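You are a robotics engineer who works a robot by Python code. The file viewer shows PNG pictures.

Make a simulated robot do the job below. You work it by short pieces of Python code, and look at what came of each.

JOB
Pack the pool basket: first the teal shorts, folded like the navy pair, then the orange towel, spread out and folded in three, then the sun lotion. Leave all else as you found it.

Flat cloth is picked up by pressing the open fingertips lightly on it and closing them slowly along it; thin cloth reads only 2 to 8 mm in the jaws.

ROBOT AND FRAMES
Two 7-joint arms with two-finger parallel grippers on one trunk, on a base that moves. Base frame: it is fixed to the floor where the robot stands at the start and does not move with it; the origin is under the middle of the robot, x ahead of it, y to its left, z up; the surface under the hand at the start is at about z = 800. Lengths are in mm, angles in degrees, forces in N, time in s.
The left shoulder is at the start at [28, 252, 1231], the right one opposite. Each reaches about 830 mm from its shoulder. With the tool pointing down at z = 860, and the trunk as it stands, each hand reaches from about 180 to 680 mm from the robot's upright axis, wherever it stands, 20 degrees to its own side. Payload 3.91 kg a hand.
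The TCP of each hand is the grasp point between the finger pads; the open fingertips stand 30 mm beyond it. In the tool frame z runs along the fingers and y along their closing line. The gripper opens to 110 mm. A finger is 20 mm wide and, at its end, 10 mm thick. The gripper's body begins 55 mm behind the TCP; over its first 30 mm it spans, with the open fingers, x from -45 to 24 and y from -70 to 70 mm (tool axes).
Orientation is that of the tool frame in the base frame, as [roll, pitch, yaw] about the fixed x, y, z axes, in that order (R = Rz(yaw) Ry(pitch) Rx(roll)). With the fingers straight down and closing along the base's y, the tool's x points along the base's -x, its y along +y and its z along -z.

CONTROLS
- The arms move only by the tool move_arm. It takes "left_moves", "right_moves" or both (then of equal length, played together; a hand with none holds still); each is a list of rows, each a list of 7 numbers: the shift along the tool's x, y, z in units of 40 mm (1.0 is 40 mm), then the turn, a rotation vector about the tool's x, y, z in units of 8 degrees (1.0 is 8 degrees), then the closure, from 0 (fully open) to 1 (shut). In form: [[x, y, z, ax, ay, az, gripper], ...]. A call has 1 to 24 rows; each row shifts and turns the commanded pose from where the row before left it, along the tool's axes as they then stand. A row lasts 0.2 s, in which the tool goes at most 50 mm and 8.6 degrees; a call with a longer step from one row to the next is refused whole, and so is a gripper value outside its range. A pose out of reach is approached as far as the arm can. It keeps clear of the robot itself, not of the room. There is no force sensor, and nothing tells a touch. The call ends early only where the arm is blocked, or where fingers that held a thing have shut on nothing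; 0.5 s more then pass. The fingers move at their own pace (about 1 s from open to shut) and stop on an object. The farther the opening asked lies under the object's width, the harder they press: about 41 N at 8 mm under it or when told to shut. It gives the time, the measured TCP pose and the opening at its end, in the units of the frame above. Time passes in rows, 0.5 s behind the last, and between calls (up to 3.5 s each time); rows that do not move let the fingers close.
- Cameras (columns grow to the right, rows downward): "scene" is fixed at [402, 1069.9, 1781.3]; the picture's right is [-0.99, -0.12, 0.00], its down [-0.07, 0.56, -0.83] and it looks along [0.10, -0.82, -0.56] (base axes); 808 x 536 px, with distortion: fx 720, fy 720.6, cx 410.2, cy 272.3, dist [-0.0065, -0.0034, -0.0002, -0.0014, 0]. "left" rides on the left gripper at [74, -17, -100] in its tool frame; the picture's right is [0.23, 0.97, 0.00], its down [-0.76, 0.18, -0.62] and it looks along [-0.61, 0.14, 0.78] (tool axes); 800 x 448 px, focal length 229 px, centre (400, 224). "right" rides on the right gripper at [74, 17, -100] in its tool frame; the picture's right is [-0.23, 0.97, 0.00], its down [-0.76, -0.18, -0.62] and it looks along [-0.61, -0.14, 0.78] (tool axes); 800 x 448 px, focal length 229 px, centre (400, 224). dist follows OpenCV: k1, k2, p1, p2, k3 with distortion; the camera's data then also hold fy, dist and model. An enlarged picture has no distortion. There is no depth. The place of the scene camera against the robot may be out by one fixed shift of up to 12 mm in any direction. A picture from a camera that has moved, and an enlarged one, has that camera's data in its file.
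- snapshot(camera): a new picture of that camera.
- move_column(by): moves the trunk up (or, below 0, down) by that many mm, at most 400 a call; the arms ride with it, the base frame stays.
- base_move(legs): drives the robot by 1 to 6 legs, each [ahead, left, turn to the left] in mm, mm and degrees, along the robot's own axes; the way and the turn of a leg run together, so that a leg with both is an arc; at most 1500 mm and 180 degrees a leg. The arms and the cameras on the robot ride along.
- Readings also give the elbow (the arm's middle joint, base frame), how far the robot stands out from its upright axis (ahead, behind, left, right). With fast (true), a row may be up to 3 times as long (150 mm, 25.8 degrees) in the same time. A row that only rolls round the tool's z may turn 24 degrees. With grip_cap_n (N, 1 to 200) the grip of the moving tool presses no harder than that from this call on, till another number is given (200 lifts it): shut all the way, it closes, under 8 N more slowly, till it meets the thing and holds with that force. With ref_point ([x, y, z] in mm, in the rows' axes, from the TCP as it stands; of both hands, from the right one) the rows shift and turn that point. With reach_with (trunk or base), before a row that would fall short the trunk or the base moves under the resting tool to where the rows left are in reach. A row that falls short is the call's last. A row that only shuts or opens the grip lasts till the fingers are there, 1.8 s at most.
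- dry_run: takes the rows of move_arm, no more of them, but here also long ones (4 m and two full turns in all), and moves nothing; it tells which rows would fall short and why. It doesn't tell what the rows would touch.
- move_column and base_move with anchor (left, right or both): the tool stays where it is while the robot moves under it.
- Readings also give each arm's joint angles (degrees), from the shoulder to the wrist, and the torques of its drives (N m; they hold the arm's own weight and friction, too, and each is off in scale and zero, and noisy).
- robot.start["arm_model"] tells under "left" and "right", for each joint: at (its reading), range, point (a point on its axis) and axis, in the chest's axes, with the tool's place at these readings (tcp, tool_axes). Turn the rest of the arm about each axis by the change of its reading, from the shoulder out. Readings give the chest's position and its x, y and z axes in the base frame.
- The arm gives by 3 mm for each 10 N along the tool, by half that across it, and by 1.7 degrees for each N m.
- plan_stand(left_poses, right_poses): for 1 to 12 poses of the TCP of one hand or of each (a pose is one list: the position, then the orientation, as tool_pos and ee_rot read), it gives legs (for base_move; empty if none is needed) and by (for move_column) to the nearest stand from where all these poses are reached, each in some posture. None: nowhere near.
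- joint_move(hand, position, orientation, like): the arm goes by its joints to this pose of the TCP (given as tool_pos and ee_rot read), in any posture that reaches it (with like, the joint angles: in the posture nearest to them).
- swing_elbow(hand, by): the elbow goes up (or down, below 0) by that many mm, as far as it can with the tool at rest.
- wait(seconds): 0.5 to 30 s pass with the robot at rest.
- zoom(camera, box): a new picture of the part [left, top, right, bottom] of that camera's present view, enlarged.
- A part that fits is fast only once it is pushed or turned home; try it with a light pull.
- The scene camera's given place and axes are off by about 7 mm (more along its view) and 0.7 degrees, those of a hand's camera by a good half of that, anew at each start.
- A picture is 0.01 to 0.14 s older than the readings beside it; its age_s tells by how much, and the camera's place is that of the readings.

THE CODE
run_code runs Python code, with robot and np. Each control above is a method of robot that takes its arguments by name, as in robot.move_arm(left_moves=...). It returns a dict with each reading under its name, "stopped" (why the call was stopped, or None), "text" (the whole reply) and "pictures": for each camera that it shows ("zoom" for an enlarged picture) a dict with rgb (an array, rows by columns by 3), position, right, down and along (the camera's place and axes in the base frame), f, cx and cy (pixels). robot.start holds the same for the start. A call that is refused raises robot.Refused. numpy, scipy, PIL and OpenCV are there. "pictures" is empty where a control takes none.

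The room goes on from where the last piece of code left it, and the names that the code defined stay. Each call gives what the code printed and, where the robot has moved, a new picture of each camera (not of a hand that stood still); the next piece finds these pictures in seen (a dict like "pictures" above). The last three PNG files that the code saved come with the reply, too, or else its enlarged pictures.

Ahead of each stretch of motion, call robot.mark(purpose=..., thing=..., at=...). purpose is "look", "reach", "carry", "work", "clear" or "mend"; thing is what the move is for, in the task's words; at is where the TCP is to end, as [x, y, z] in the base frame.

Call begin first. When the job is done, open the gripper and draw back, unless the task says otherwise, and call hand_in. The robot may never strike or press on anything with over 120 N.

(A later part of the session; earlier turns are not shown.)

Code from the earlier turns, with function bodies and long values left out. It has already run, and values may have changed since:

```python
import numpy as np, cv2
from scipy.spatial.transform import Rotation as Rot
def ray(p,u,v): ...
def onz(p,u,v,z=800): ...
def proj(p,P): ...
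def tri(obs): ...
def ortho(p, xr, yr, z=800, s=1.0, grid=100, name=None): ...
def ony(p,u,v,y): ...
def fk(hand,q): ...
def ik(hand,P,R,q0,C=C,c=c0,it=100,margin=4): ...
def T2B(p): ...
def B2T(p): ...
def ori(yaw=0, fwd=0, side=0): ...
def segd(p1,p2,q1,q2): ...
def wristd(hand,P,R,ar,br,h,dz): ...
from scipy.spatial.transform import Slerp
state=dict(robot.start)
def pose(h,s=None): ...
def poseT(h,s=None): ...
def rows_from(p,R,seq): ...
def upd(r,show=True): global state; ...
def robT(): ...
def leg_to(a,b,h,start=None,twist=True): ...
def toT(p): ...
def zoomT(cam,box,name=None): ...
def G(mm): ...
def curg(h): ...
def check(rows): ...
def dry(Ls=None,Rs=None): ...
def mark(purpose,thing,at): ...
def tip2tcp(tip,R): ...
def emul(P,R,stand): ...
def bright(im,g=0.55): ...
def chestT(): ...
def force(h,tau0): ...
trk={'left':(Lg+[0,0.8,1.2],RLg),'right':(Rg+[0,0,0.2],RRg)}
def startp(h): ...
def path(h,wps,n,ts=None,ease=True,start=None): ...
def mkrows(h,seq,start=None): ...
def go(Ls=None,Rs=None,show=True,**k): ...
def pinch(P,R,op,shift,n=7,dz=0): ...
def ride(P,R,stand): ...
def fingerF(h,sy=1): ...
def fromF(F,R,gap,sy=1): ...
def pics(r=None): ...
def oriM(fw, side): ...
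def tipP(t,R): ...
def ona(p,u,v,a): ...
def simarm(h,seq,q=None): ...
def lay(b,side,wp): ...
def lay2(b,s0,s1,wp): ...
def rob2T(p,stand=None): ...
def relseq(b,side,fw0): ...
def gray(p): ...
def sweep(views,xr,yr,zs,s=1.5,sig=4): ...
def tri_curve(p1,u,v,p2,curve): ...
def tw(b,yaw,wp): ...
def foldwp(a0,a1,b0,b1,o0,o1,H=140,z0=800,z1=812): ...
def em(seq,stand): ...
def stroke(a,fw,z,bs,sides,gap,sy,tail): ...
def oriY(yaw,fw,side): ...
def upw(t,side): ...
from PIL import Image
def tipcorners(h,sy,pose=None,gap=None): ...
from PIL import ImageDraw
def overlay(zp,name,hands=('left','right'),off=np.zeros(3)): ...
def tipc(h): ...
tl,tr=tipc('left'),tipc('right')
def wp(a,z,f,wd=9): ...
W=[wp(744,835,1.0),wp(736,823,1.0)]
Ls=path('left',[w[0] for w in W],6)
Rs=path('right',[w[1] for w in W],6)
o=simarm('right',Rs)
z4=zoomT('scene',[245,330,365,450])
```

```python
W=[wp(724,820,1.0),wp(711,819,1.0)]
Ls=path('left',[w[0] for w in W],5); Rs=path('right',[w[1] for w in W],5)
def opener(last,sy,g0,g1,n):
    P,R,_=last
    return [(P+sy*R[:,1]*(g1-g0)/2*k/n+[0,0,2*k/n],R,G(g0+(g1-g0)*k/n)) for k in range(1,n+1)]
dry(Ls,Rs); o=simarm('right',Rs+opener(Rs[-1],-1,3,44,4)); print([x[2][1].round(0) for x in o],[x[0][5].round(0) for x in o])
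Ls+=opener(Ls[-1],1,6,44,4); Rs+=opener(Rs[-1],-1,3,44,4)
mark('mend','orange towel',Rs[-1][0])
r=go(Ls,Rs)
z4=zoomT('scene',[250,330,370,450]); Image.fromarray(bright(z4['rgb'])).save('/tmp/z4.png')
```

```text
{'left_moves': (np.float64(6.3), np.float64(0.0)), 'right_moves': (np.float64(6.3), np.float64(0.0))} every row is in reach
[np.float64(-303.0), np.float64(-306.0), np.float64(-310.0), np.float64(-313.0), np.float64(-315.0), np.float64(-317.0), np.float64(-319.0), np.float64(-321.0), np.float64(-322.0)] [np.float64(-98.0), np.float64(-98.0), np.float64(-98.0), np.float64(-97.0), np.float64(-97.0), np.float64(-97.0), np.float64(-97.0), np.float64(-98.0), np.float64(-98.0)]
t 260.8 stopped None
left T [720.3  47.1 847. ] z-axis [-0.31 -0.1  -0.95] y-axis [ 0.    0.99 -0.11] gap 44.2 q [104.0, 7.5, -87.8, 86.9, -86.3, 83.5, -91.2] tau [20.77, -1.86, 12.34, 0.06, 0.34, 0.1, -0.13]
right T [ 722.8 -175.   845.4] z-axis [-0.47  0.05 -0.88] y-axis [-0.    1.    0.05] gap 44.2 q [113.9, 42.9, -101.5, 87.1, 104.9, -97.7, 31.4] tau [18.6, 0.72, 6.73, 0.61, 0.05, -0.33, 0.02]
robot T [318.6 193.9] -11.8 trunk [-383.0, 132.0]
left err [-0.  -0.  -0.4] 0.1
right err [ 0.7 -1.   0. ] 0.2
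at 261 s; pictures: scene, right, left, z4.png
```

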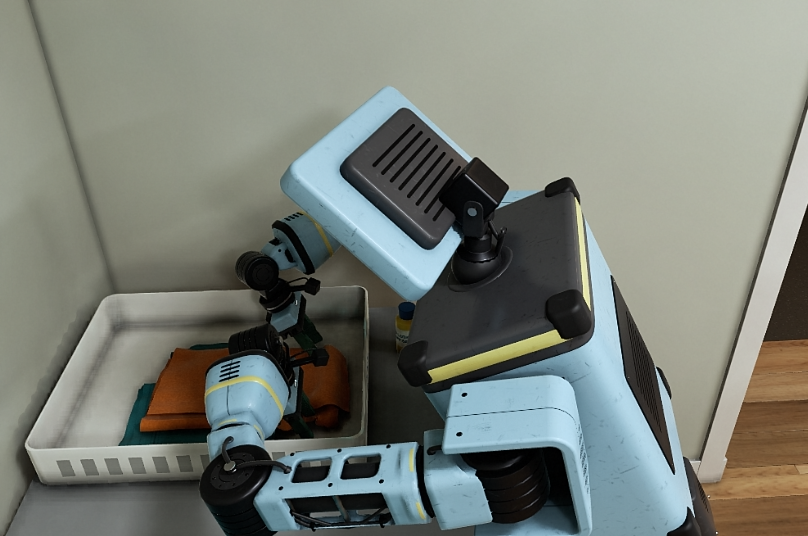

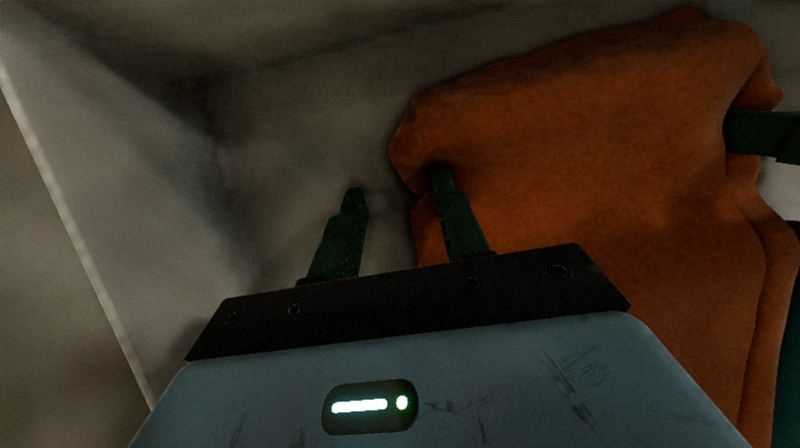

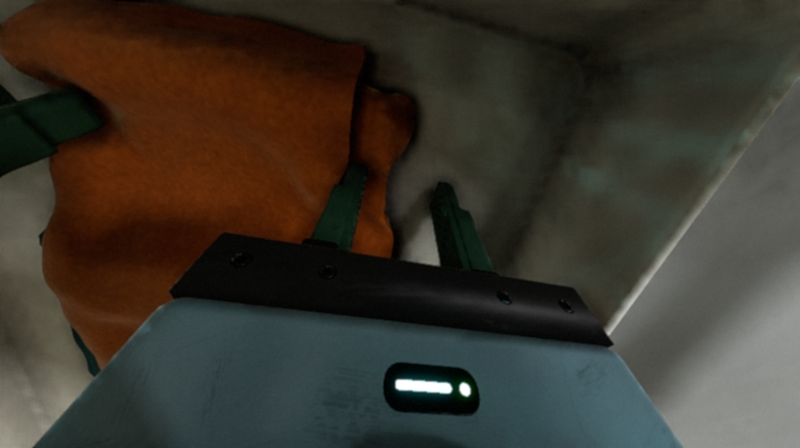

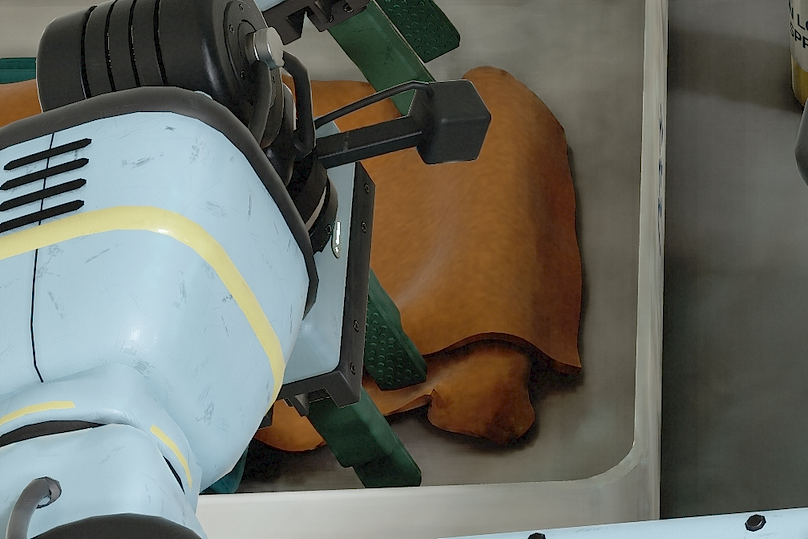

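```python
pl,Rl=startp('left'); pr,Rr=startp('right')
Ls=path('left',[(pl+[8,0,24],Rl,G(44)),(pl+[4,-6,58],Rl,G(44))],6); Rs=path('right',[(pr+[10,0,24],Rr,G(44)),(pr+[6,8,58],Rr,G(44))],6)
dry(Ls,Rs); o=simarm('right',Rs); print([x[2][1].round(0) for x in o],[x[0][5].round(0) for x in o])
mark('clear','orange towel',Rs[-1][0])
r=go(Ls,Rs)
z4=zoomT('scene',[250,330,370,450]); Image.fromarray(bright(z4['rgb'])).save('/tmp/z4.png')
```

```text
{'left_moves': (np.float64(12.0), np.float64(0.0)), 'right_moves': (np.float64(12.1), np.float64(0.0))} every row is in reach
[np.float64(-320.0), np.float64(-319.0), np.float64(-319.0), np.float64(-320.0), np.float64(-321.0), np.float64(-322.0)] [np.float64(-98.0), np.float64(-99.0), np.float64(-101.0), np.float64(-102.0), np.float64(-102.0), np.float64(-103.0)]
t 262.4 stopped None
left T [724.5  40.7 904.5] z-axis [-0.31 -0.1  -0.95] y-axis [ 0.    0.99 -0.1 ] gap 44.2 q [108.9, 6.6, -84.0, 86.9, -81.9, 88.1, -89.5] tau [20.43, -1.92, 12.66, -0.74, 0.28, -0.04, -0.14]
right T [ 728.4 -166.6  902.5] z-axis [-0.47  0.05 -0.88] y-axis [0.   1.   0.05] gap 44.2 q [119.6, 42.6, -100.1, 88.8, 109.2, -102.6, 34.1] tau [19.17, 0.14, 8.63, -1.25, 0.42, -0.34, -0.11]
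robot T [318.6 193.9] -11.8 trunk [-383.0, 132.0]
left err [ 0.2 -0.4 -0.9] 0.1
right err [ 0.3 -0.6 -0.9] 0.1
at 262 s; pictures: scene, right, left, z4.png
```

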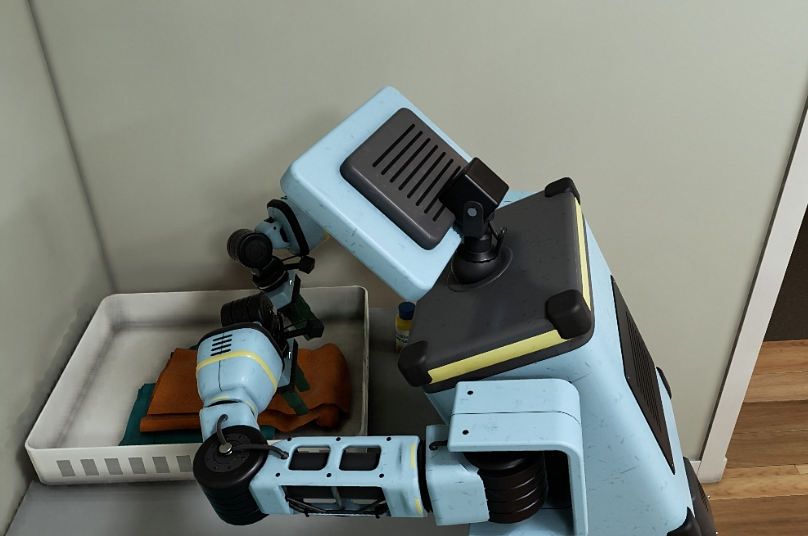

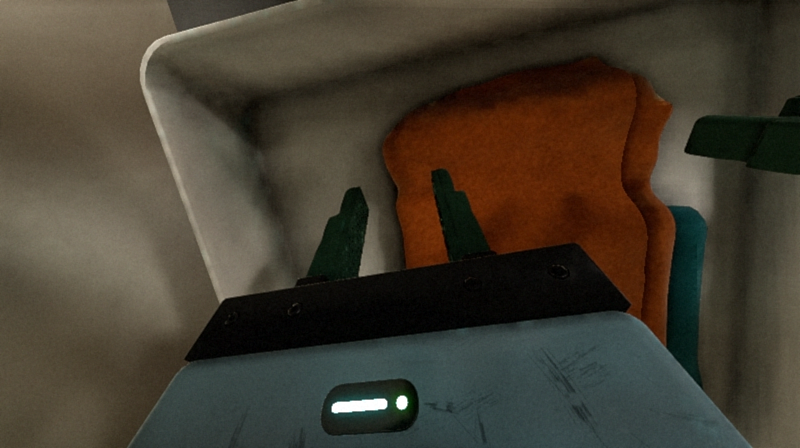

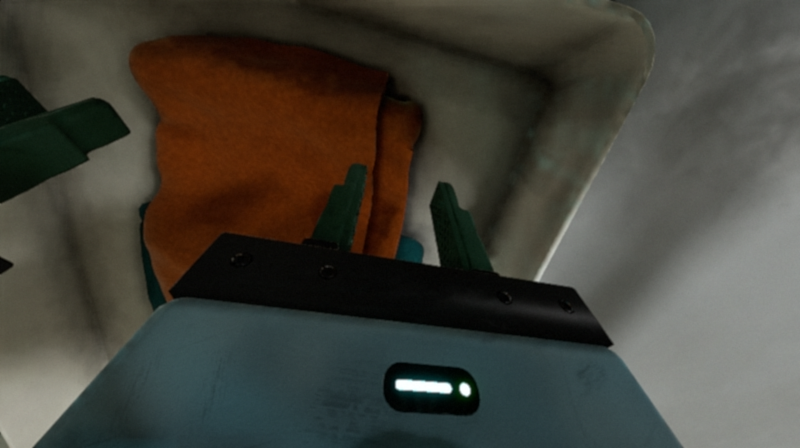

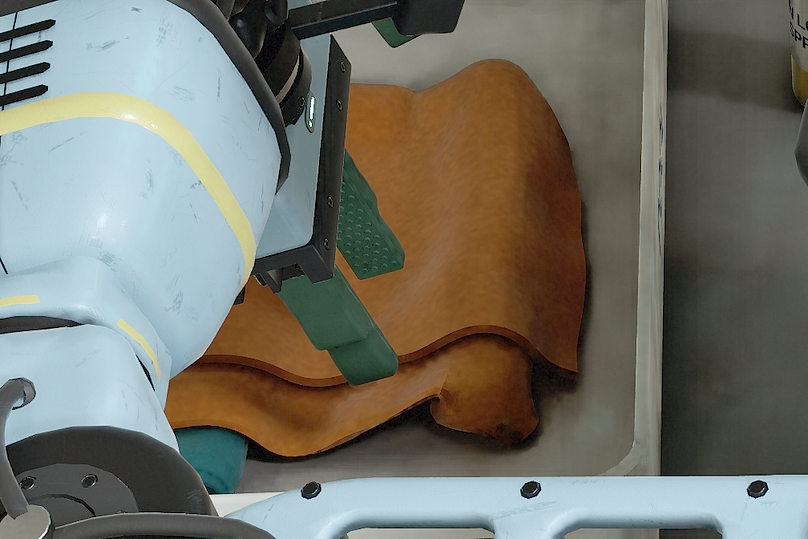

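```python
z4=zoomT('scene',[300,390,360,440]); Image.fromarray(bright(z4['rgb'],0.42)).save('/tmp/z4.png')
Pp=pics()
o1=ortho(Pp['right'],(610,830),(-220,100),z=825,s=0.5,grid=50); o2=ortho(Pp['left'],(610,830),(-220,100),z=825,s=0.5,grid=50)
Image.fromarray(np.hstack([bright(o1),bright(o2)])).save('/tmp/z3.png')
z1=zoomT('right',[360,40,700,220]); Image.fromarray(bright(z1['rgb'],0.42)).save('/tmp/z1.png')
```

```text
at 262 s; pictures: z4.png, z3.png, z1.png
```

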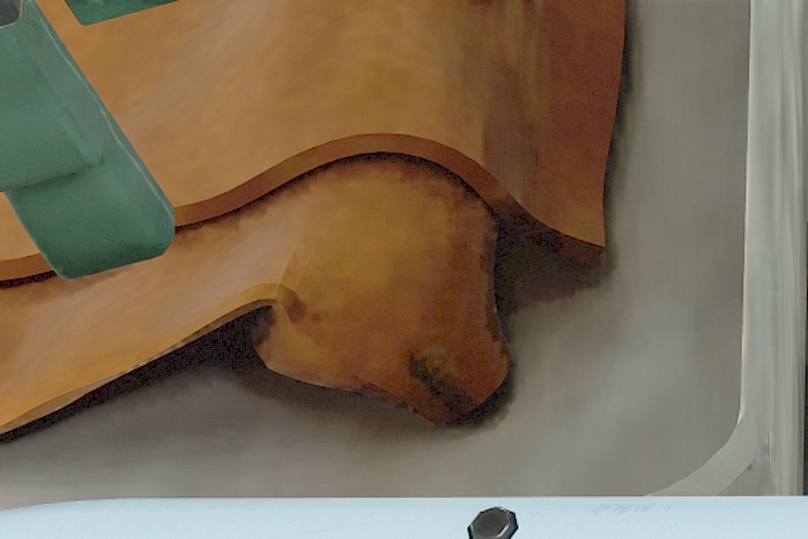

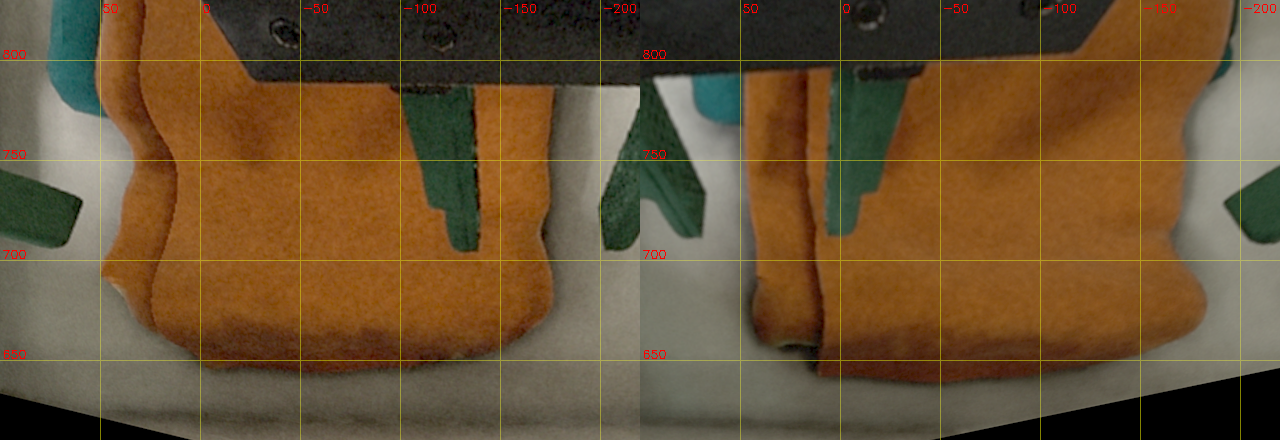

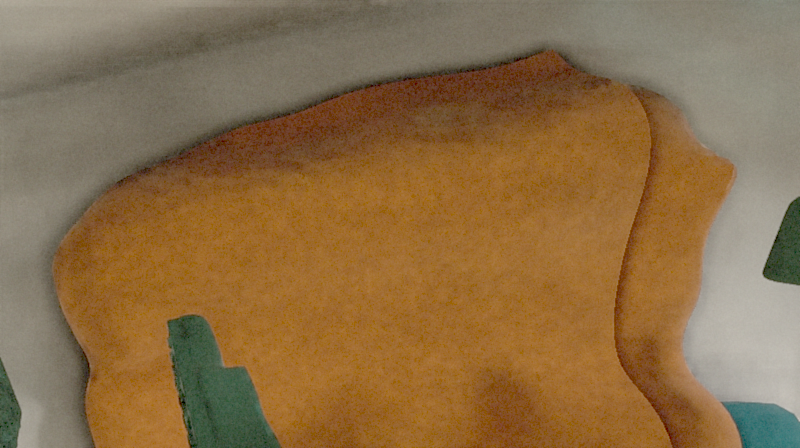

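```python
def farc(C,R):
    # TCP for which the lower, far edge of the fingertips (centre of the pair) is at C
    return np.array(C,float)-30*R[:,2]+9*R[:,0]
print(ori(0,-18,0)[:,0].round(2))
def stroke(h,b,R,gap,da=0):
    g=G(gap)
    A=path(h,[(farc([664+da,b,850],R),R,g),(farc([661+da,b,830],R),R,g),(farc([674+da,b,820],R),R,g),(farc([688+da,b,814],R),R,g)],12,ts=[0.42,0.62,0.81,1])
    B=path(h,[(farc([648+da,b,814],R),R,g)],6,start=A[-1])
    return A,B
for fw,sd in ((-28,2),(-33,2),(-33,0)):
    A,B=stroke('right',-136,ori(0,fw,sd),24,3); o=simarm('right',A+B); print(fw,sd,[x[2][1].round(0).item() for x in o][3::2],min(x[0][5] for x in o).round(0),max(x[1] for x in o))
print(B2T(state['right_elbow']), state['stands out'])
```

```text
[-0.95  0.    0.31]
-28 2 [-336.0, -337.0, -334.0, -327.0, -322.0, -328.0, -335.0, -341.0] -102.0 0.36930606886296835
-33 2 [-329.0, -328.0, -325.0, -317.0, -311.0, -318.0, -326.0, -332.0] -102.0 0.29927422367826695
-33 0 [-327.0, -325.0, -322.0, -314.0, -308.0, -315.0, -323.0, -329.0] -102.0 0.30841301307586844
[ 550.94 -321.2  1119.  ] [630.0, 300.0, 320.0, 530.0]
at 262 s; pictures: none, as the robot has not moved
```

```python
RPl=ori(0,-18,-2); RPr=ori(0,-33,2)
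def strokeA(h,b,R,gap,da=0):
    g=G(gap)
    return path(h,[(farc([664+da,b,852],R),R,g),(farc([660+da,b,831],R),R,g),(farc([673+da,b,821],R),R,g),(farc([688+da,b,813],R),R,g)],13,ts=[0.42,0.62,0.81,1])
Ls=strokeA('left',8,RPl,36); Rs=strokeA('right',-137,RPr,24,2)
dry(Ls,Rs)
print([round(a[0][1]-b[0][1]) for a,b in zip(Ls,Rs)])
mark('mend','orange towel',Rs[-1][0])
r=go(Ls,Rs)
z4=zoomT('scene',[270,335,380,445]); Image.fromarray(bright(z4['rgb'])).save('/tmp/z4.png')
```

```text
{'left_moves': (np.float64(15.1), np.float64(0.9)), 'right_moves': (np.float64(13.5), np.float64(1.1))} every row is in reach
[196, 183, 169, 157, 149, 147, 147, 147, 147, 147, 147, 147, 147]
t 265.4 stopped None
left T [688.2   9.2 844.9] z-axis [-0.31 -0.04 -0.95] y-axis [ 0.    1.   -0.04] gap 34.4 q [104.4, -1.2, -89.4, 81.4, -85.8, 85.5, -87.1] tau [18.82, -1.34, 9.92, -0.64, -0.08, 0.31, -0.09]
right T [ 698.8 -138.8  844.3] z-axis [-0.55  0.03 -0.84] y-axis [0.   1.   0.04] gap 24.1 q [113.4, 40.4, -102.6, 91.3, 108.1, -99.0, 38.3] tau [16.85, 0.36, 7.3, 0.04, -0.26, 0.33, -0.08]
robot T [318.6 193.9] -11.8 trunk [-383.0, 132.0]
left err [-0.5  0.1  0.6] 0.3
right err [ 0.  -0.7  1.3] 0.1
at 265 s; pictures: scene, right, left, z4.png
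```

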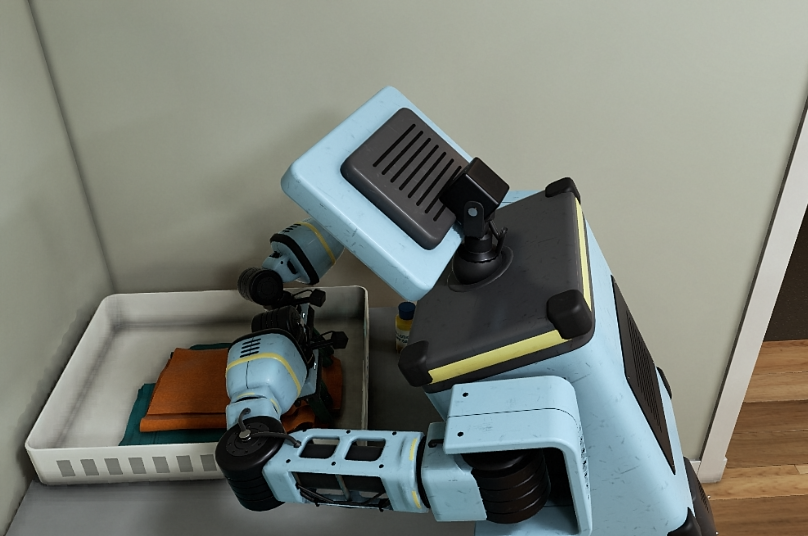

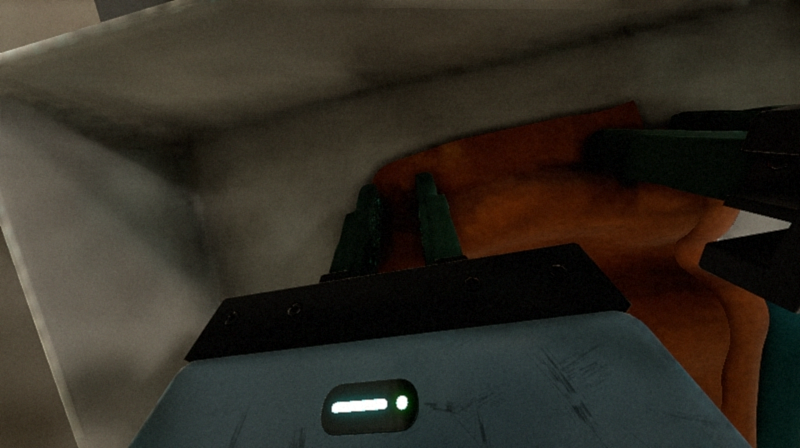

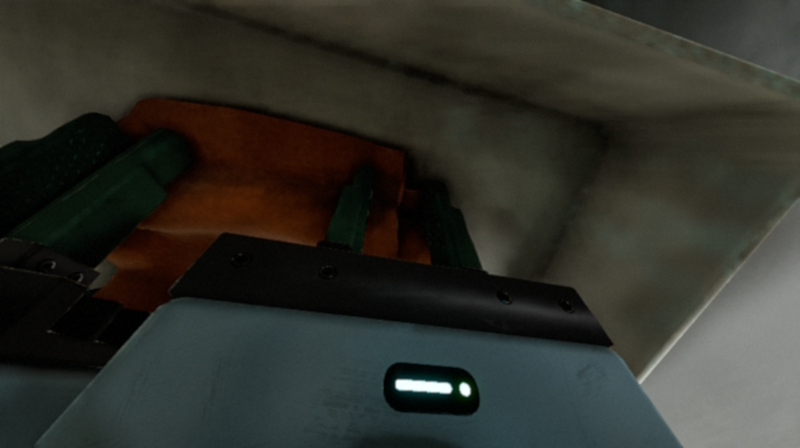

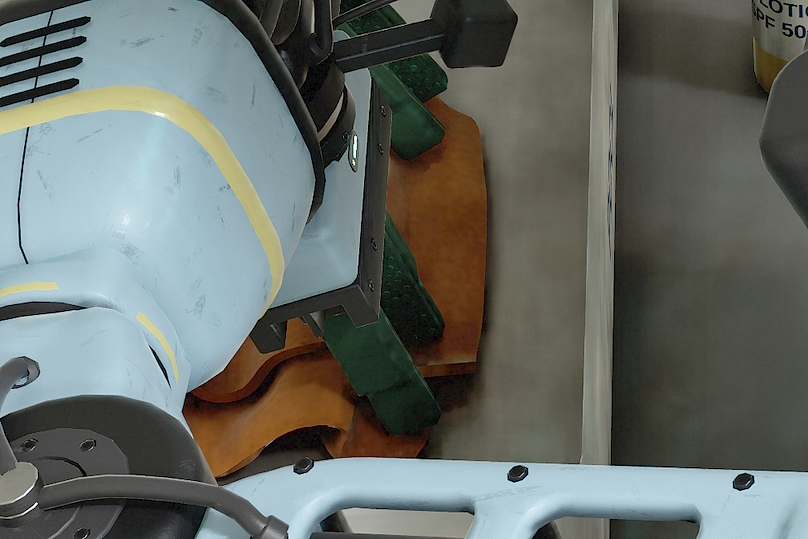

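```python
pl,Rl=startp('left'); pr,Rr=startp('right')
Ls=path('left',[(pl+[-36,0,0],Rl,G(36))],6); Rs=path('right',[(pr+[-36,0,0],Rr,G(24))],6)
Ls+=path('left',[(pl+[-33,2,22],Rl,G(36)),(pl+[-18,14,86],Rl,G(36))],6,start=Ls[-1]); Rs+=path('right',[(pr+[-33,0,22],Rr,G(24)),(pr+[-14,0,86],Rr,G(24))],6,start=Rs[-1])
dry(Ls,Rs); o=simarm('right',Rs); print([x[2][1].round(0).item() for x in o],[x[0][5].round(0).item() for x in o])
```

```text
{'left_moves': (np.float64(18.2), np.float64(0.0)), 'right_moves': (np.float64(18.2), np.float64(0.0))} every row is in reach
[-314.0, -318.0, -321.0, -325.0, -328.0, -330.0, -331.0, -332.0, -331.0, -330.0, -328.0, -327.0] [-99.0, -98.0, -98.0, -98.0, -97.0, -97.0, -98.0, -100.0, -101.0, -103.0, -105.0, -106.0]
at 265 s; pictures: scene
```

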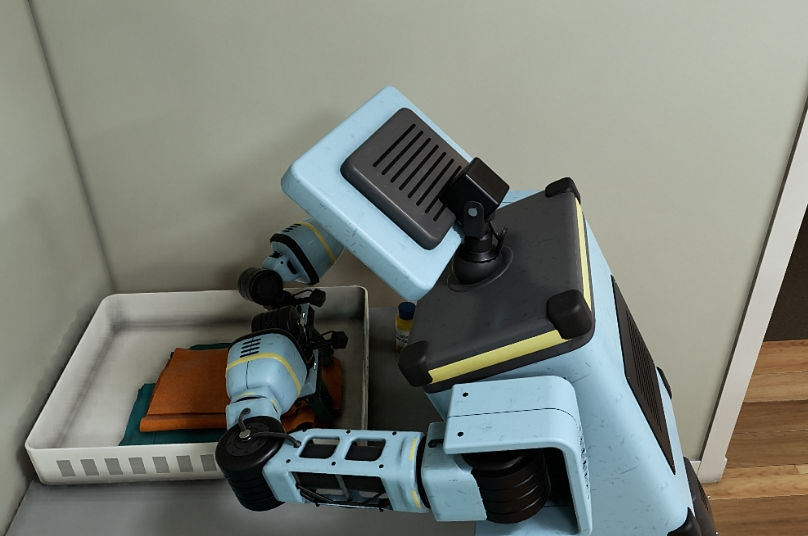

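```python
mark('mend','orange towel',Rs[-1][0])
r=go(Ls,Rs)
z4=zoomT('scene',[260,330,380,450]); Image.fromarray(bright(z4['rgb'])).save('/tmp/z4.png')
```

```text
t 268.3 stopped None
left T [670.9  23.2 929.2] z-axis [-0.31 -0.03 -0.95] y-axis [ 0.    1.   -0.03] gap 34.4 q [111.5, 1.2, -84.2, 90.2, -79.3, 90.4, -79.5] tau [20.22, -1.69, 12.99, -0.58, 0.37, 0.05, -0.11]
right T [ 685.1 -138.9  929. ] z-axis [-0.54  0.03 -0.84] y-axis [0.   1.   0.04] gap 24.1 q [120.7, 44.3, -98.7, 98.5, 114.6, -105.9, 43.6] tau [17.56, 0.37, 8.59, 0.21, 0.56, -0.49, -0.01]
robot T [318.6 193.9] -11.8 trunk [-383.0, 132.0]
left err [ 0.2  0.1 -1.1] 0.2
right err [ 0.3 -0.8 -0. ] 0.1
at 268 s; pictures: scene, right, left, z4.png
```

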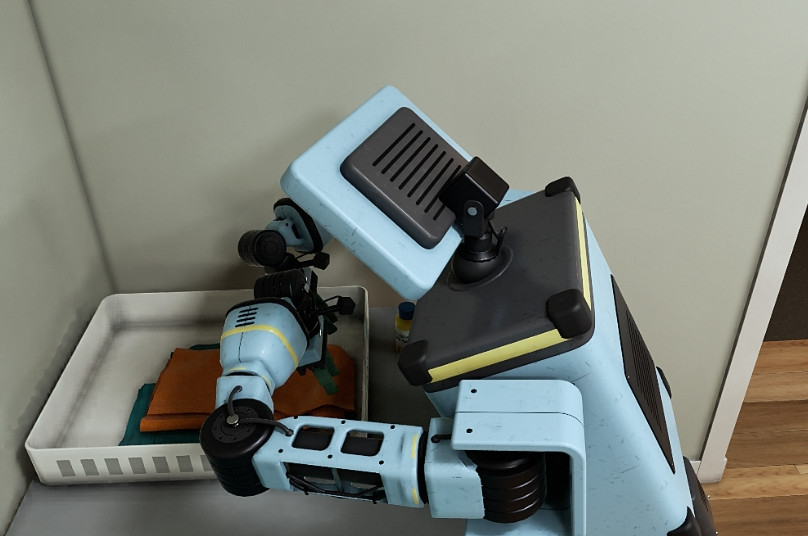

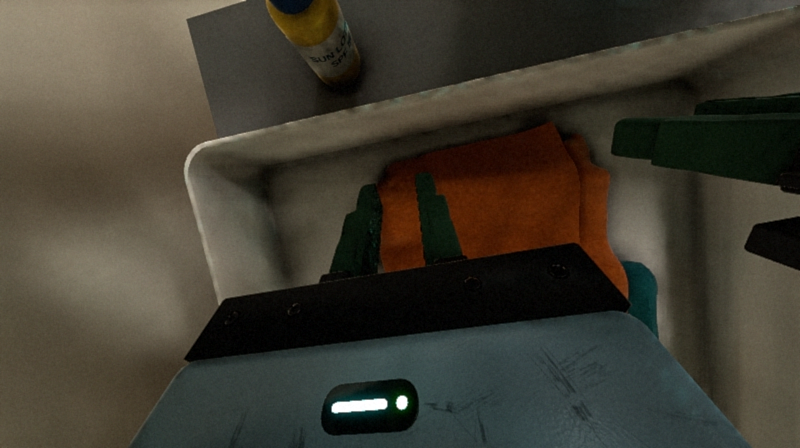

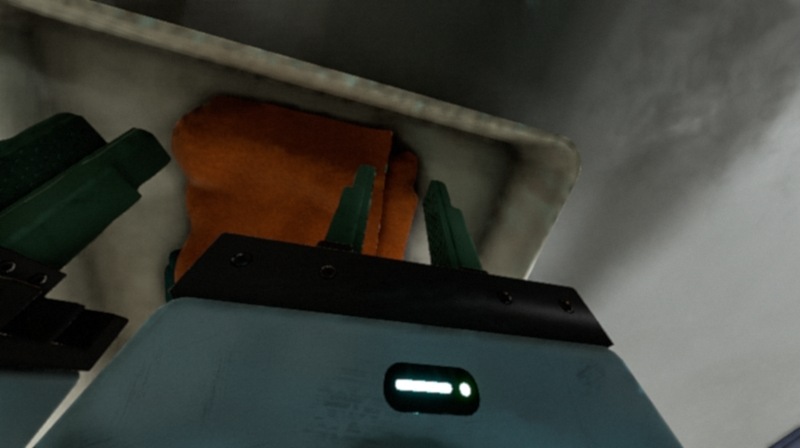

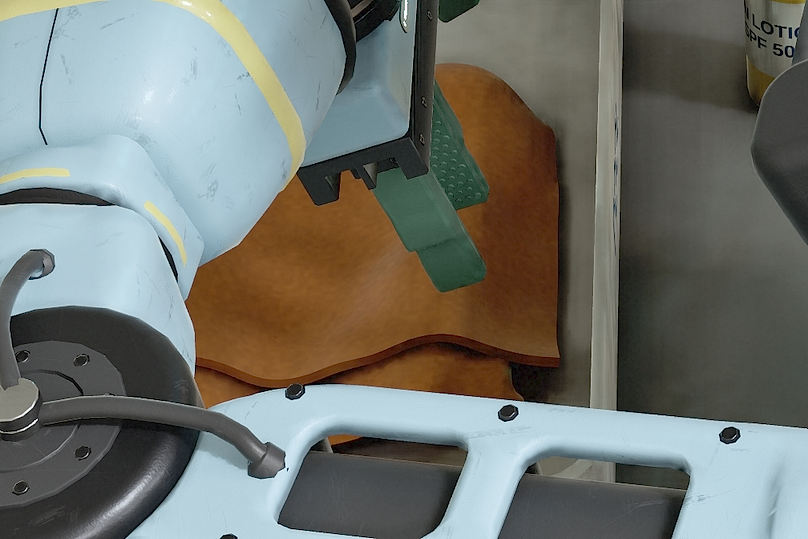

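```python
zl=zoomT('right',[230,0,410,110]); Image.fromarray(bright(zl['rgb'],0.5)).save('/tmp/z1.png')
zs=zoomT('scene',[365,290,445,365]); Image.fromarray(bright(zs['rgb'],0.6)).save('/tmp/z2.png')
Pp=pics(); ortho(Pp['right'],(420,800),(-340,0),z=800,s=0.6,grid=50,name='/tmp/z3.png'); Image.fromarray(bright(np.array(Image.open('/tmp/z3.png')))).save('/tmp/z3.png')
print(Pp['right']['position'])
```

```text
[ 677.84 -125.29 1053.4 ]
at 268 s; pictures: z1.png, z2.png, z3.png
```

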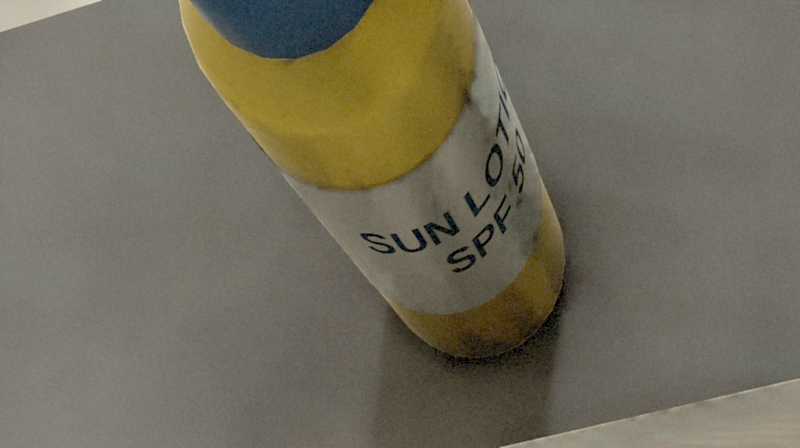

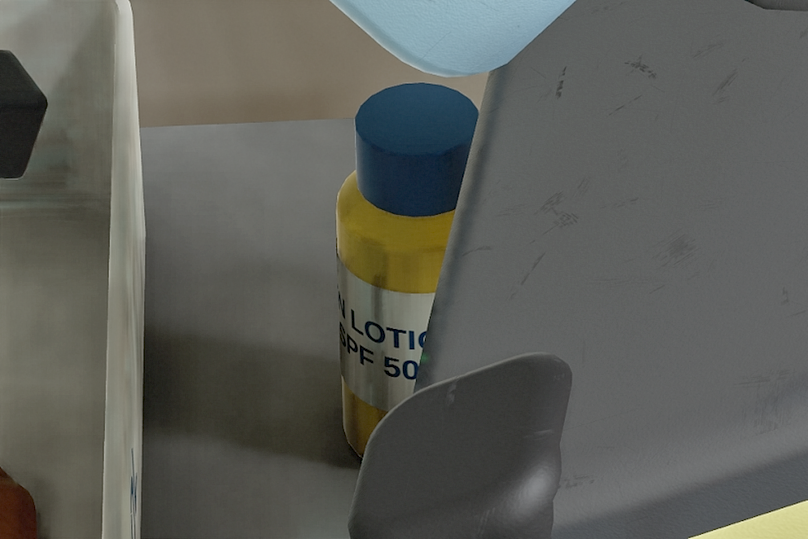

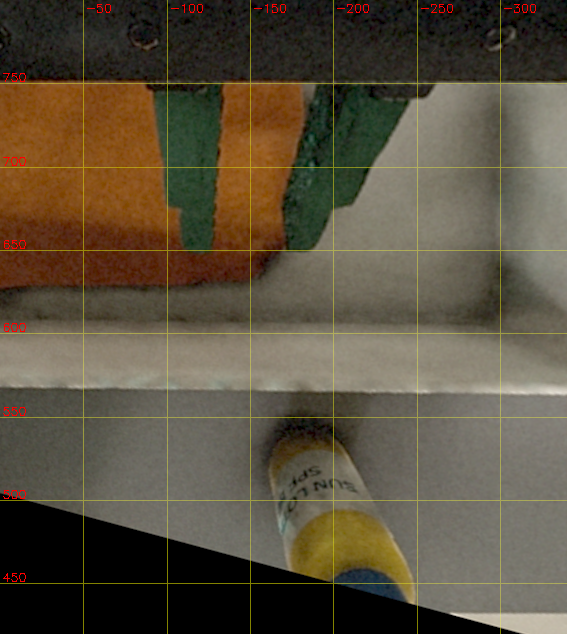

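```python
from scipy.optimize import least_squares
pts=np.array([onz(zl,*p,798)[:2] for p in [(565,268),(558,300),(535,333),(500,354),(465,358),(430,346),(405,325)]])
s=least_squares(lambda x:np.linalg.norm(pts-x[:2],axis=1)-x[2],[519,-186,23]); print(s.x.round(1),s.fun.round(1))
def circ(c,r,z): t=np.linspace(0,2*np.pi,60); return np.stack([c[0]+r*np.cos(t),c[1]+r*np.sin(t),np.full(60,z)],1)
def drawb(zp,name,c,levels,g=0.5):
    im=Image.fromarray(bright(zp['rgb'],g)); d=ImageDraw.Draw(im)
    for r_,z_ in levels: d.line([tuple(x) for x in proj(zp,circ(c,r_,z_))[:,:2]],fill=(255,0,255),width=1)
    im.save(name)
lv=[(23,798),(23,870),(17.5,880),(17.5,903)]
drawb(zl,'/tmp/z1.png',(519,-185),lv); drawb(zs,'/tmp/z2.png',(519,-185),lv,0.6)
```

```text
[ 517.8 -185.2   24.7] [-0.2  0.2  0.1 -0.  -0.1 -0.1  0.1]
at 268 s; pictures: z1.png, z2.png
```

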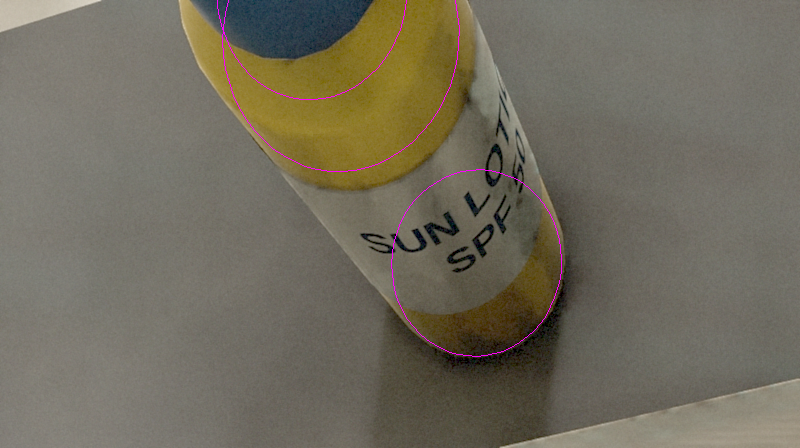

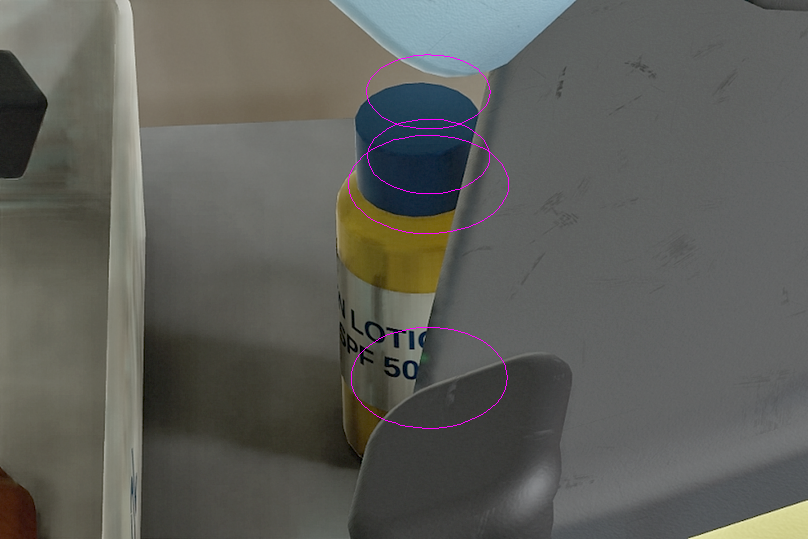

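```python
Pp=pics()
for zz in (880,887,895):
    print(zz,'R near rim',[onz(Pp['right'],*p,zz).round(0)[:2].tolist() for p in [(230,137),(400,98),(600,52)]],'R right rim',[onz(Pp['right'],*p,zz).round(0)[:2].tolist() for p in [(189,190),(205,250),(217,295)]],
          'L near rim',[onz(Pp['left'],*p,zz).round(0)[:2].tolist() for p in [(100,7),(300,62),(520,123)]])
RG=ori(60,0,0); B=np.array([519,-185.5,872.]); D=np.array([690,-226,877.])
for stand in [(133,275,-12),(140,290,-12),(160,290,-18),(150,270,-20),(120,260,-12),(110,240,-12)]:
    p0,R0=ride(*startp('right'),stand)
    s=path('right',[(B+[0,25,95],ori(55,-3,0),G(70)),(B+[0,0,55],RG,G(76)),(B,RG,G(76))],16,start=(p0,R0,G(24)),ts=[0.6,0.78,1])
    s+=path('right',[(B+[8,-2,80],RG,1),((B+D)/2+[0,0,112],RG,1),(D+[-8,2,80],RG,1),(D,RG,1)],16,start=s[-1])
    o=simarm('right',em(s,stand))
    el=np.array([ride(x[2],np.eye(3),stand)[0] for x in o])
    print(stand,p0.round(0),'elbow min b',el[:,1].min().round(0),'err',round(max(x[1] for x in o),1),o[15][0].round(0),o[-1][0].round(0))
```

```text
880 R near rim [[601.0, -263.0], [603.0, -127.0], [605.0, 8.0]] R right rim [[634.0, -309.0], [684.0, -309.0], [724.0, -309.0]] L near rim [[601.0, -161.0], [602.0, -52.0], [604.0, 94.0]]
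887 R near rim [[604.0, -257.0], [606.0, -126.0], [608.0, 3.0]] R right rim [[635.0, -302.0], [684.0, -302.0], [722.0, -302.0]] L near rim [[602.0, -154.0], [603.0, -50.0], [606.0, 91.0]]
895 R near rim [[607.0, -251.0], [609.0, -126.0], [611.0, -3.0]] R right rim [[637.0, -293.0], [684.0, -293.0], [720.0, -294.0]] L near rim [[604.0, -145.0], [605.0, -47.0], [607.0, 87.0]]
(133, 275, -12) [498. -58. 929.] elbow min b -309.0 err 0.5 [115.  67. -96. 108.  86. -82. -31.] [114.  38. -93.  55.  90. -84. -55.]
(140, 290, -12) [505. -43. 929.] elbow min b -297.0 err 0.5 [115.  69. -96. 107.  86. -82. -33.] [114.  40. -93.  55.  90. -84. -57.]
(160, 290, -18) [488. -80. 929.] elbow min b -295.0 err 0.5 [114.  62. -95. 106.  86. -83. -34.] [114.  32. -92.  51.  90. -84. -58.]
(150, 270, -20) [ 465. -111.  929.] elbow min b -307.0 err 0.5 [114.  56. -94. 104.  86. -83. -31.] [114.  25. -92.  46.  90. -85. -59.]
(120, 260, -12) [485. -73. 929.] elbow min b -319.0 err 0.5 [115.  64. -95. 107.  86. -82. -29.] [114.  35. -92.  52.  90. -84. -55.]
(110, 240, -12) [475. -93. 929.] elbow min b -332.0 err 0.5 [114.  61. -95. 106.  86. -83. -26.] [114.  32. -92.  50.  90. -84. -53.]
at 268 s; pictures: none, as the robot has not moved
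```

```python
stand=(135,275,-11.8)
mark('reach','sun lotion',ride(*startp('right'),stand)[0])
trk.clear()
r=upd(robot.base_move(legs=[leg_to(*stand)]))
print(r['text'][-300:])
```

```text
t 270.2 stopped None
left T [486.  104.1 929.5] z-axis [-0.31 -0.03 -0.95] y-axis [ 0.    1.   -0.03] gap 34.4 q [111.5, 1.2, -84.2, 90.3, -79.3, 90.4, -79.5] tau [19.44, -2.09, 12.72, -0.69, 0.28, -0.08, -0.08]
right T [499.5 -58.2 929.1] z-axis [-0.54  0.03 -0.84] y-axis [0.   1.   0.04] gap 24.1 q [120.7, 44.4, -98.7, 98.5, 114.6, -105.9, 43.6] tau [17.61, -1.07, 8.48, -0.75, 0.3, -0.35, -0.08]
robot T [131.3 269.3] -11.7 trunk [-384.0, 131.0]
8]
right_elbow: [392.9, -185.0, 1126.0]
trunk travel left (down, up): [-384.0, 131.0]
robot x, y, heading: [85.6, 287.1, -2.3]
stands out: [590.0, 300.0, 310.0, 540.0]
chest position: [135.4, 289.5, 1129.0]
chest axes: [[0.8803, -0.0363, -0.473], [0.0412, 0.9992, -0.0002], [0.4726, -0.0193, 0.8811]]
at 270 s; pictures: scene, right, left
```

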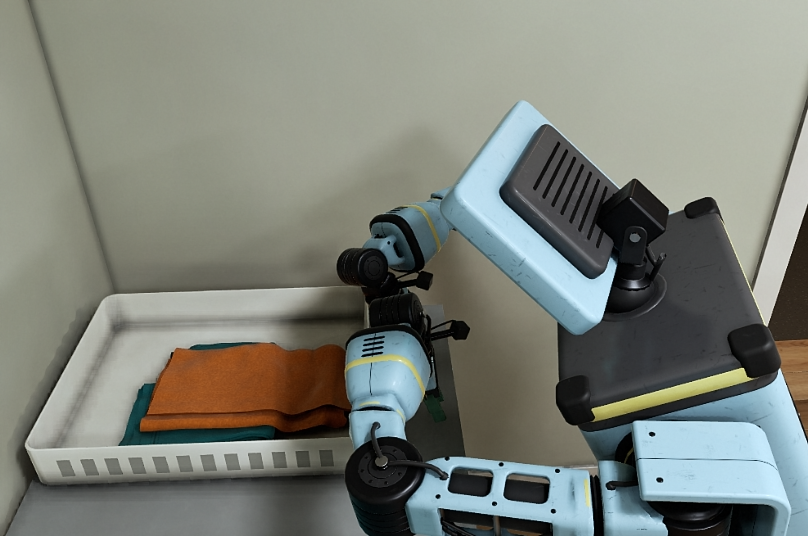

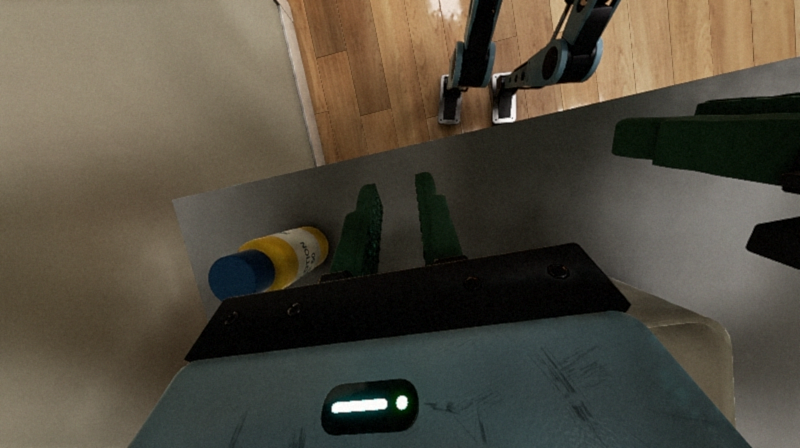

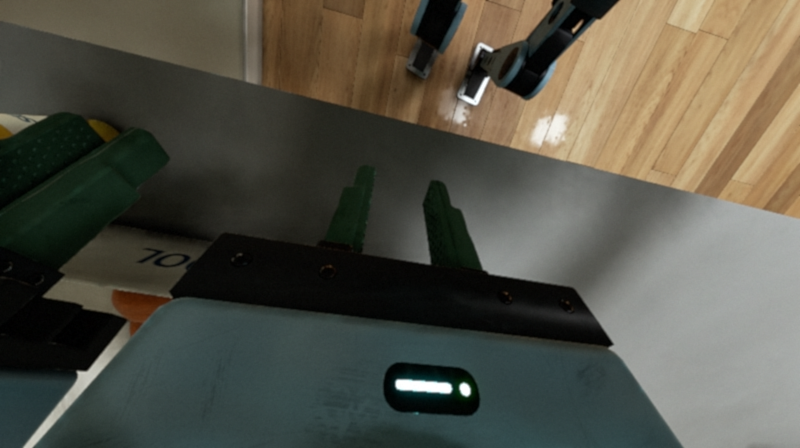

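```python
zs=zoomT('scene',[100,310,370,470]); Image.fromarray(bright(zs['rgb'],0.65)).save('/tmp/z2.png')
zl=zoomT('right',[190,195,370,315]); drawb(zl,'/tmp/z1.png',(519,-185.5),[(23.5,798),(23.5,878),(17.5,887),(17.5,910)])
ortho(zs,(600,1150),(-280,160),z=835,s=0.7,grid=50,name='/tmp/z3.png')
```

```text
at 270 s; pictures: z2.png, z1.png, z3.png
```

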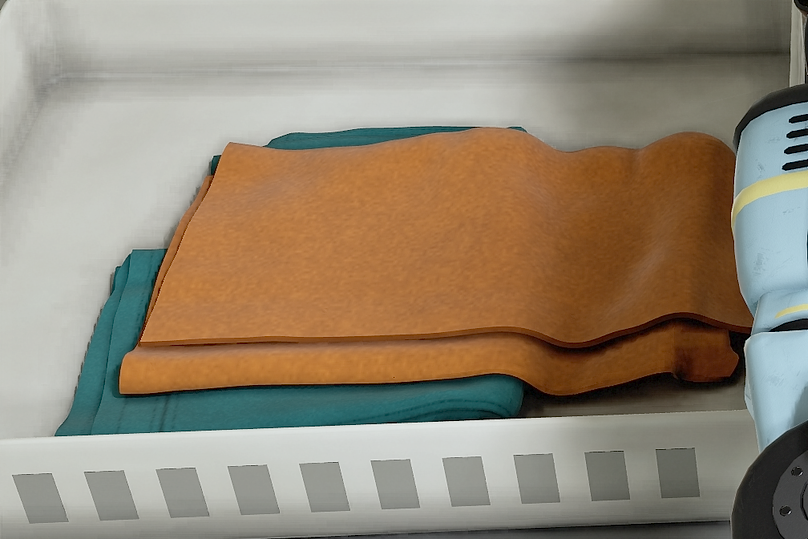

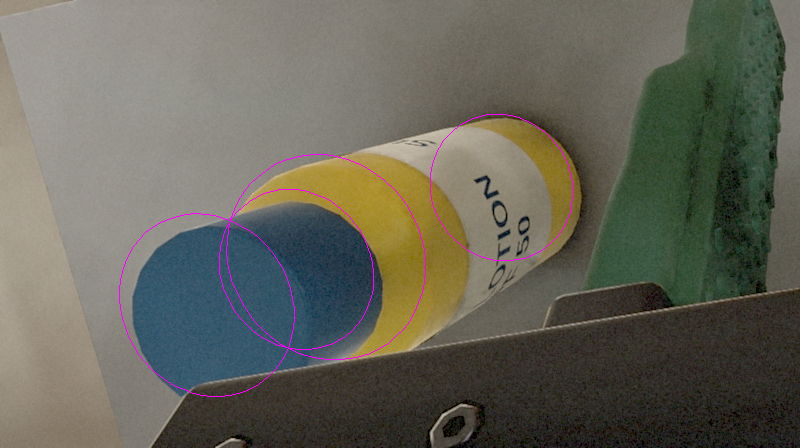

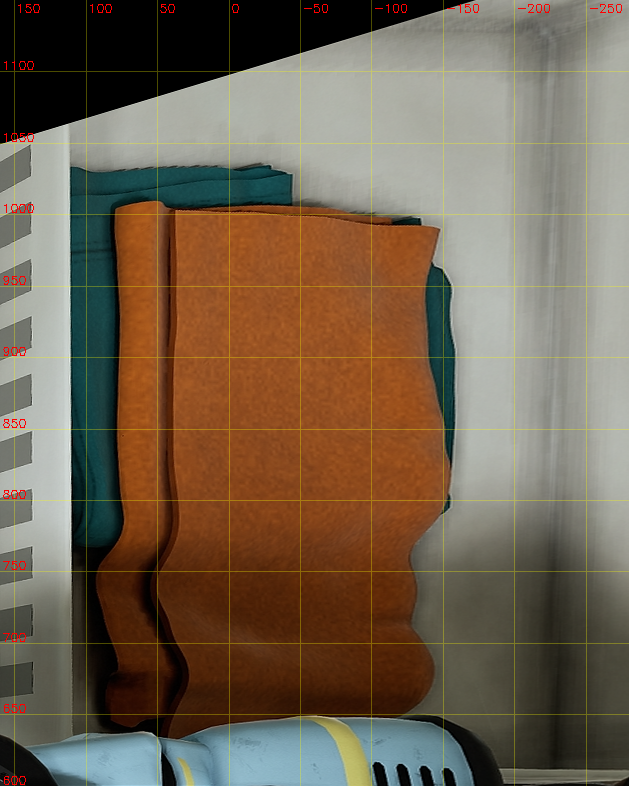

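```python
RG=ori(70,0,0); B=np.array([520,-185,872.])
pr,Rr=startp('right'); pl,Rl=startp('left')
S=Slerp([0,1],Rot.from_matrix([Rr,RG]))
Rs=path('right',[(np.array([508,-120,958.]),S(0.5).as_matrix(),G(60)),(B+[-1,6,76],S(0.95).as_matrix(),G(76)),(B+[0,0,40],RG,G(76)),(B,RG,G(76))],19,ts=[0.36,0.70,0.85,1])
RH=ori(0,-5,0)
Ls=path('left',[(np.array([425,200,975.]),RH,0.0)],12); Ls+=[Ls[-1]]*7
dry(Ls,Rs); o=simarm('right',Rs); print([x[2][1].round(0).item() for x in o]); print(o[-1][0].round(0))
o=simarm('left',Ls); print(o[-1][0].round(0),o[-1][2].round(0))
# clearance of the fingers from the bottle on the way
for P,R,g in Rs[6:]:
    gp=110*(1-g); c=np.vstack([tipcorners('right',s_,(P,R),gp) for s_ in (1,-1)])
    print(P.round(0),c[:,2].min().round(0),(np.linalg.norm(c[:,:2]-B[:2],axis=1).min()).round(0),end=' | ')
```

```text
{'left_moves': (np.float64(12.7), np.float64(1.4)), 'right_moves': (np.float64(16.0), np.float64(6.7))} every row is in reach
[-249.0, -252.0, -256.0, -260.0, -266.0, -271.0, -277.0, -283.0, -289.0, -295.0, -300.0, -304.0, -307.0, -308.0, -308.0, -308.0, -308.0, -308.0, -307.0]
[114.  67. -95. 108.  86. -82. -41.]
[120.  11. -83. 122. -81.  93. -57.] [ 582.  473. 1131.]
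[ 507. -116.  958.] 922.0 30.0 | [ 509. -128.  958.] 922.0 17.0 | [ 512. -141.  957.] 922.0 10.0 | [ 514. -155.  955.] 921.0 10.0 | [ 517. -167.  953.] 920.0 21.0 | [ 518. -176.  950.] 918.0 31.0 | [ 519. -180.  945.] 914.0 36.0 | [ 520. -183.  931.] 901.0 38.0 | [ 520. -185.  916.] 885.0 39.0 | [ 520. -185.  903.] 873.0 39.0 | [ 520. -185.  891.] 861.0 39.0 | [ 520. -185.  881.] 851.0 39.0 | [ 520. -185.  872.] 842.0 39.0 |
at 270 s; pictures: scene
```

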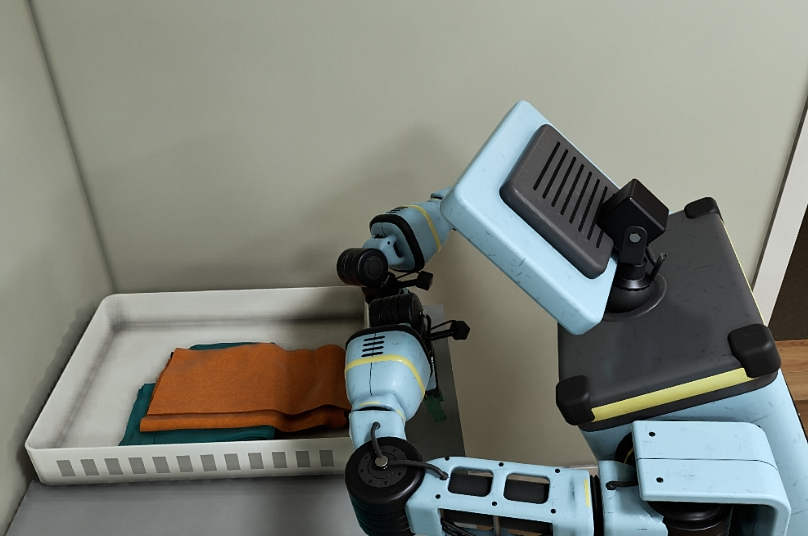

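```python
Rs=path('right',[(np.array([508,-120,966.]),S(0.5).as_matrix(),G(60)),(B+[-1,6,83],S(0.95).as_matrix(),G(76)),(B+[0,0,43],RG,G(76)),(B,RG,G(76))],17,ts=[0.36,0.70,0.85,1])
Ls=path('left',[(np.array([425,200,975.]),RH,0.0)],11); Ls+=[Ls[-1]]*6
print(check(mkrows('right',Rs)))
mark('reach','sun lotion',B)
r=go(Ls,Rs)
```

```text
(np.float64(19.9), np.float64(7.4))
t 274.6 stopped None
left T [424.8 199.3 975.7] z-axis [-0.09 -0.   -1.  ] y-axis [-0.  1. -0.] gap 110.0 q [119.5, 10.9, -82.4, 121.8, -80.8, 93.3, -56.5] tau [17.24, -1.27, 12.02, -2.36, 0.21, 0.1, -0.12]
right T [ 520.7 -185.   871.5] z-axis [-0. -0. -1.] y-axis [-0.94  0.34  0.  ] gap 75.3 q [117.1, 66.9, -98.5, 107.7, 86.5, -81.1, -40.5] tau [14.31, -0.19, 8.84, 0.28, -0.03, -0.11, 0.0]
robot T [131.  269.4] -11.7 trunk [-384.0, 131.0]
left err [-0.2 -0.7  0.7] 0.3
right err [ 0.7 -0.  -0.5] 0.1
at 275 s; pictures: scene, right, left
```

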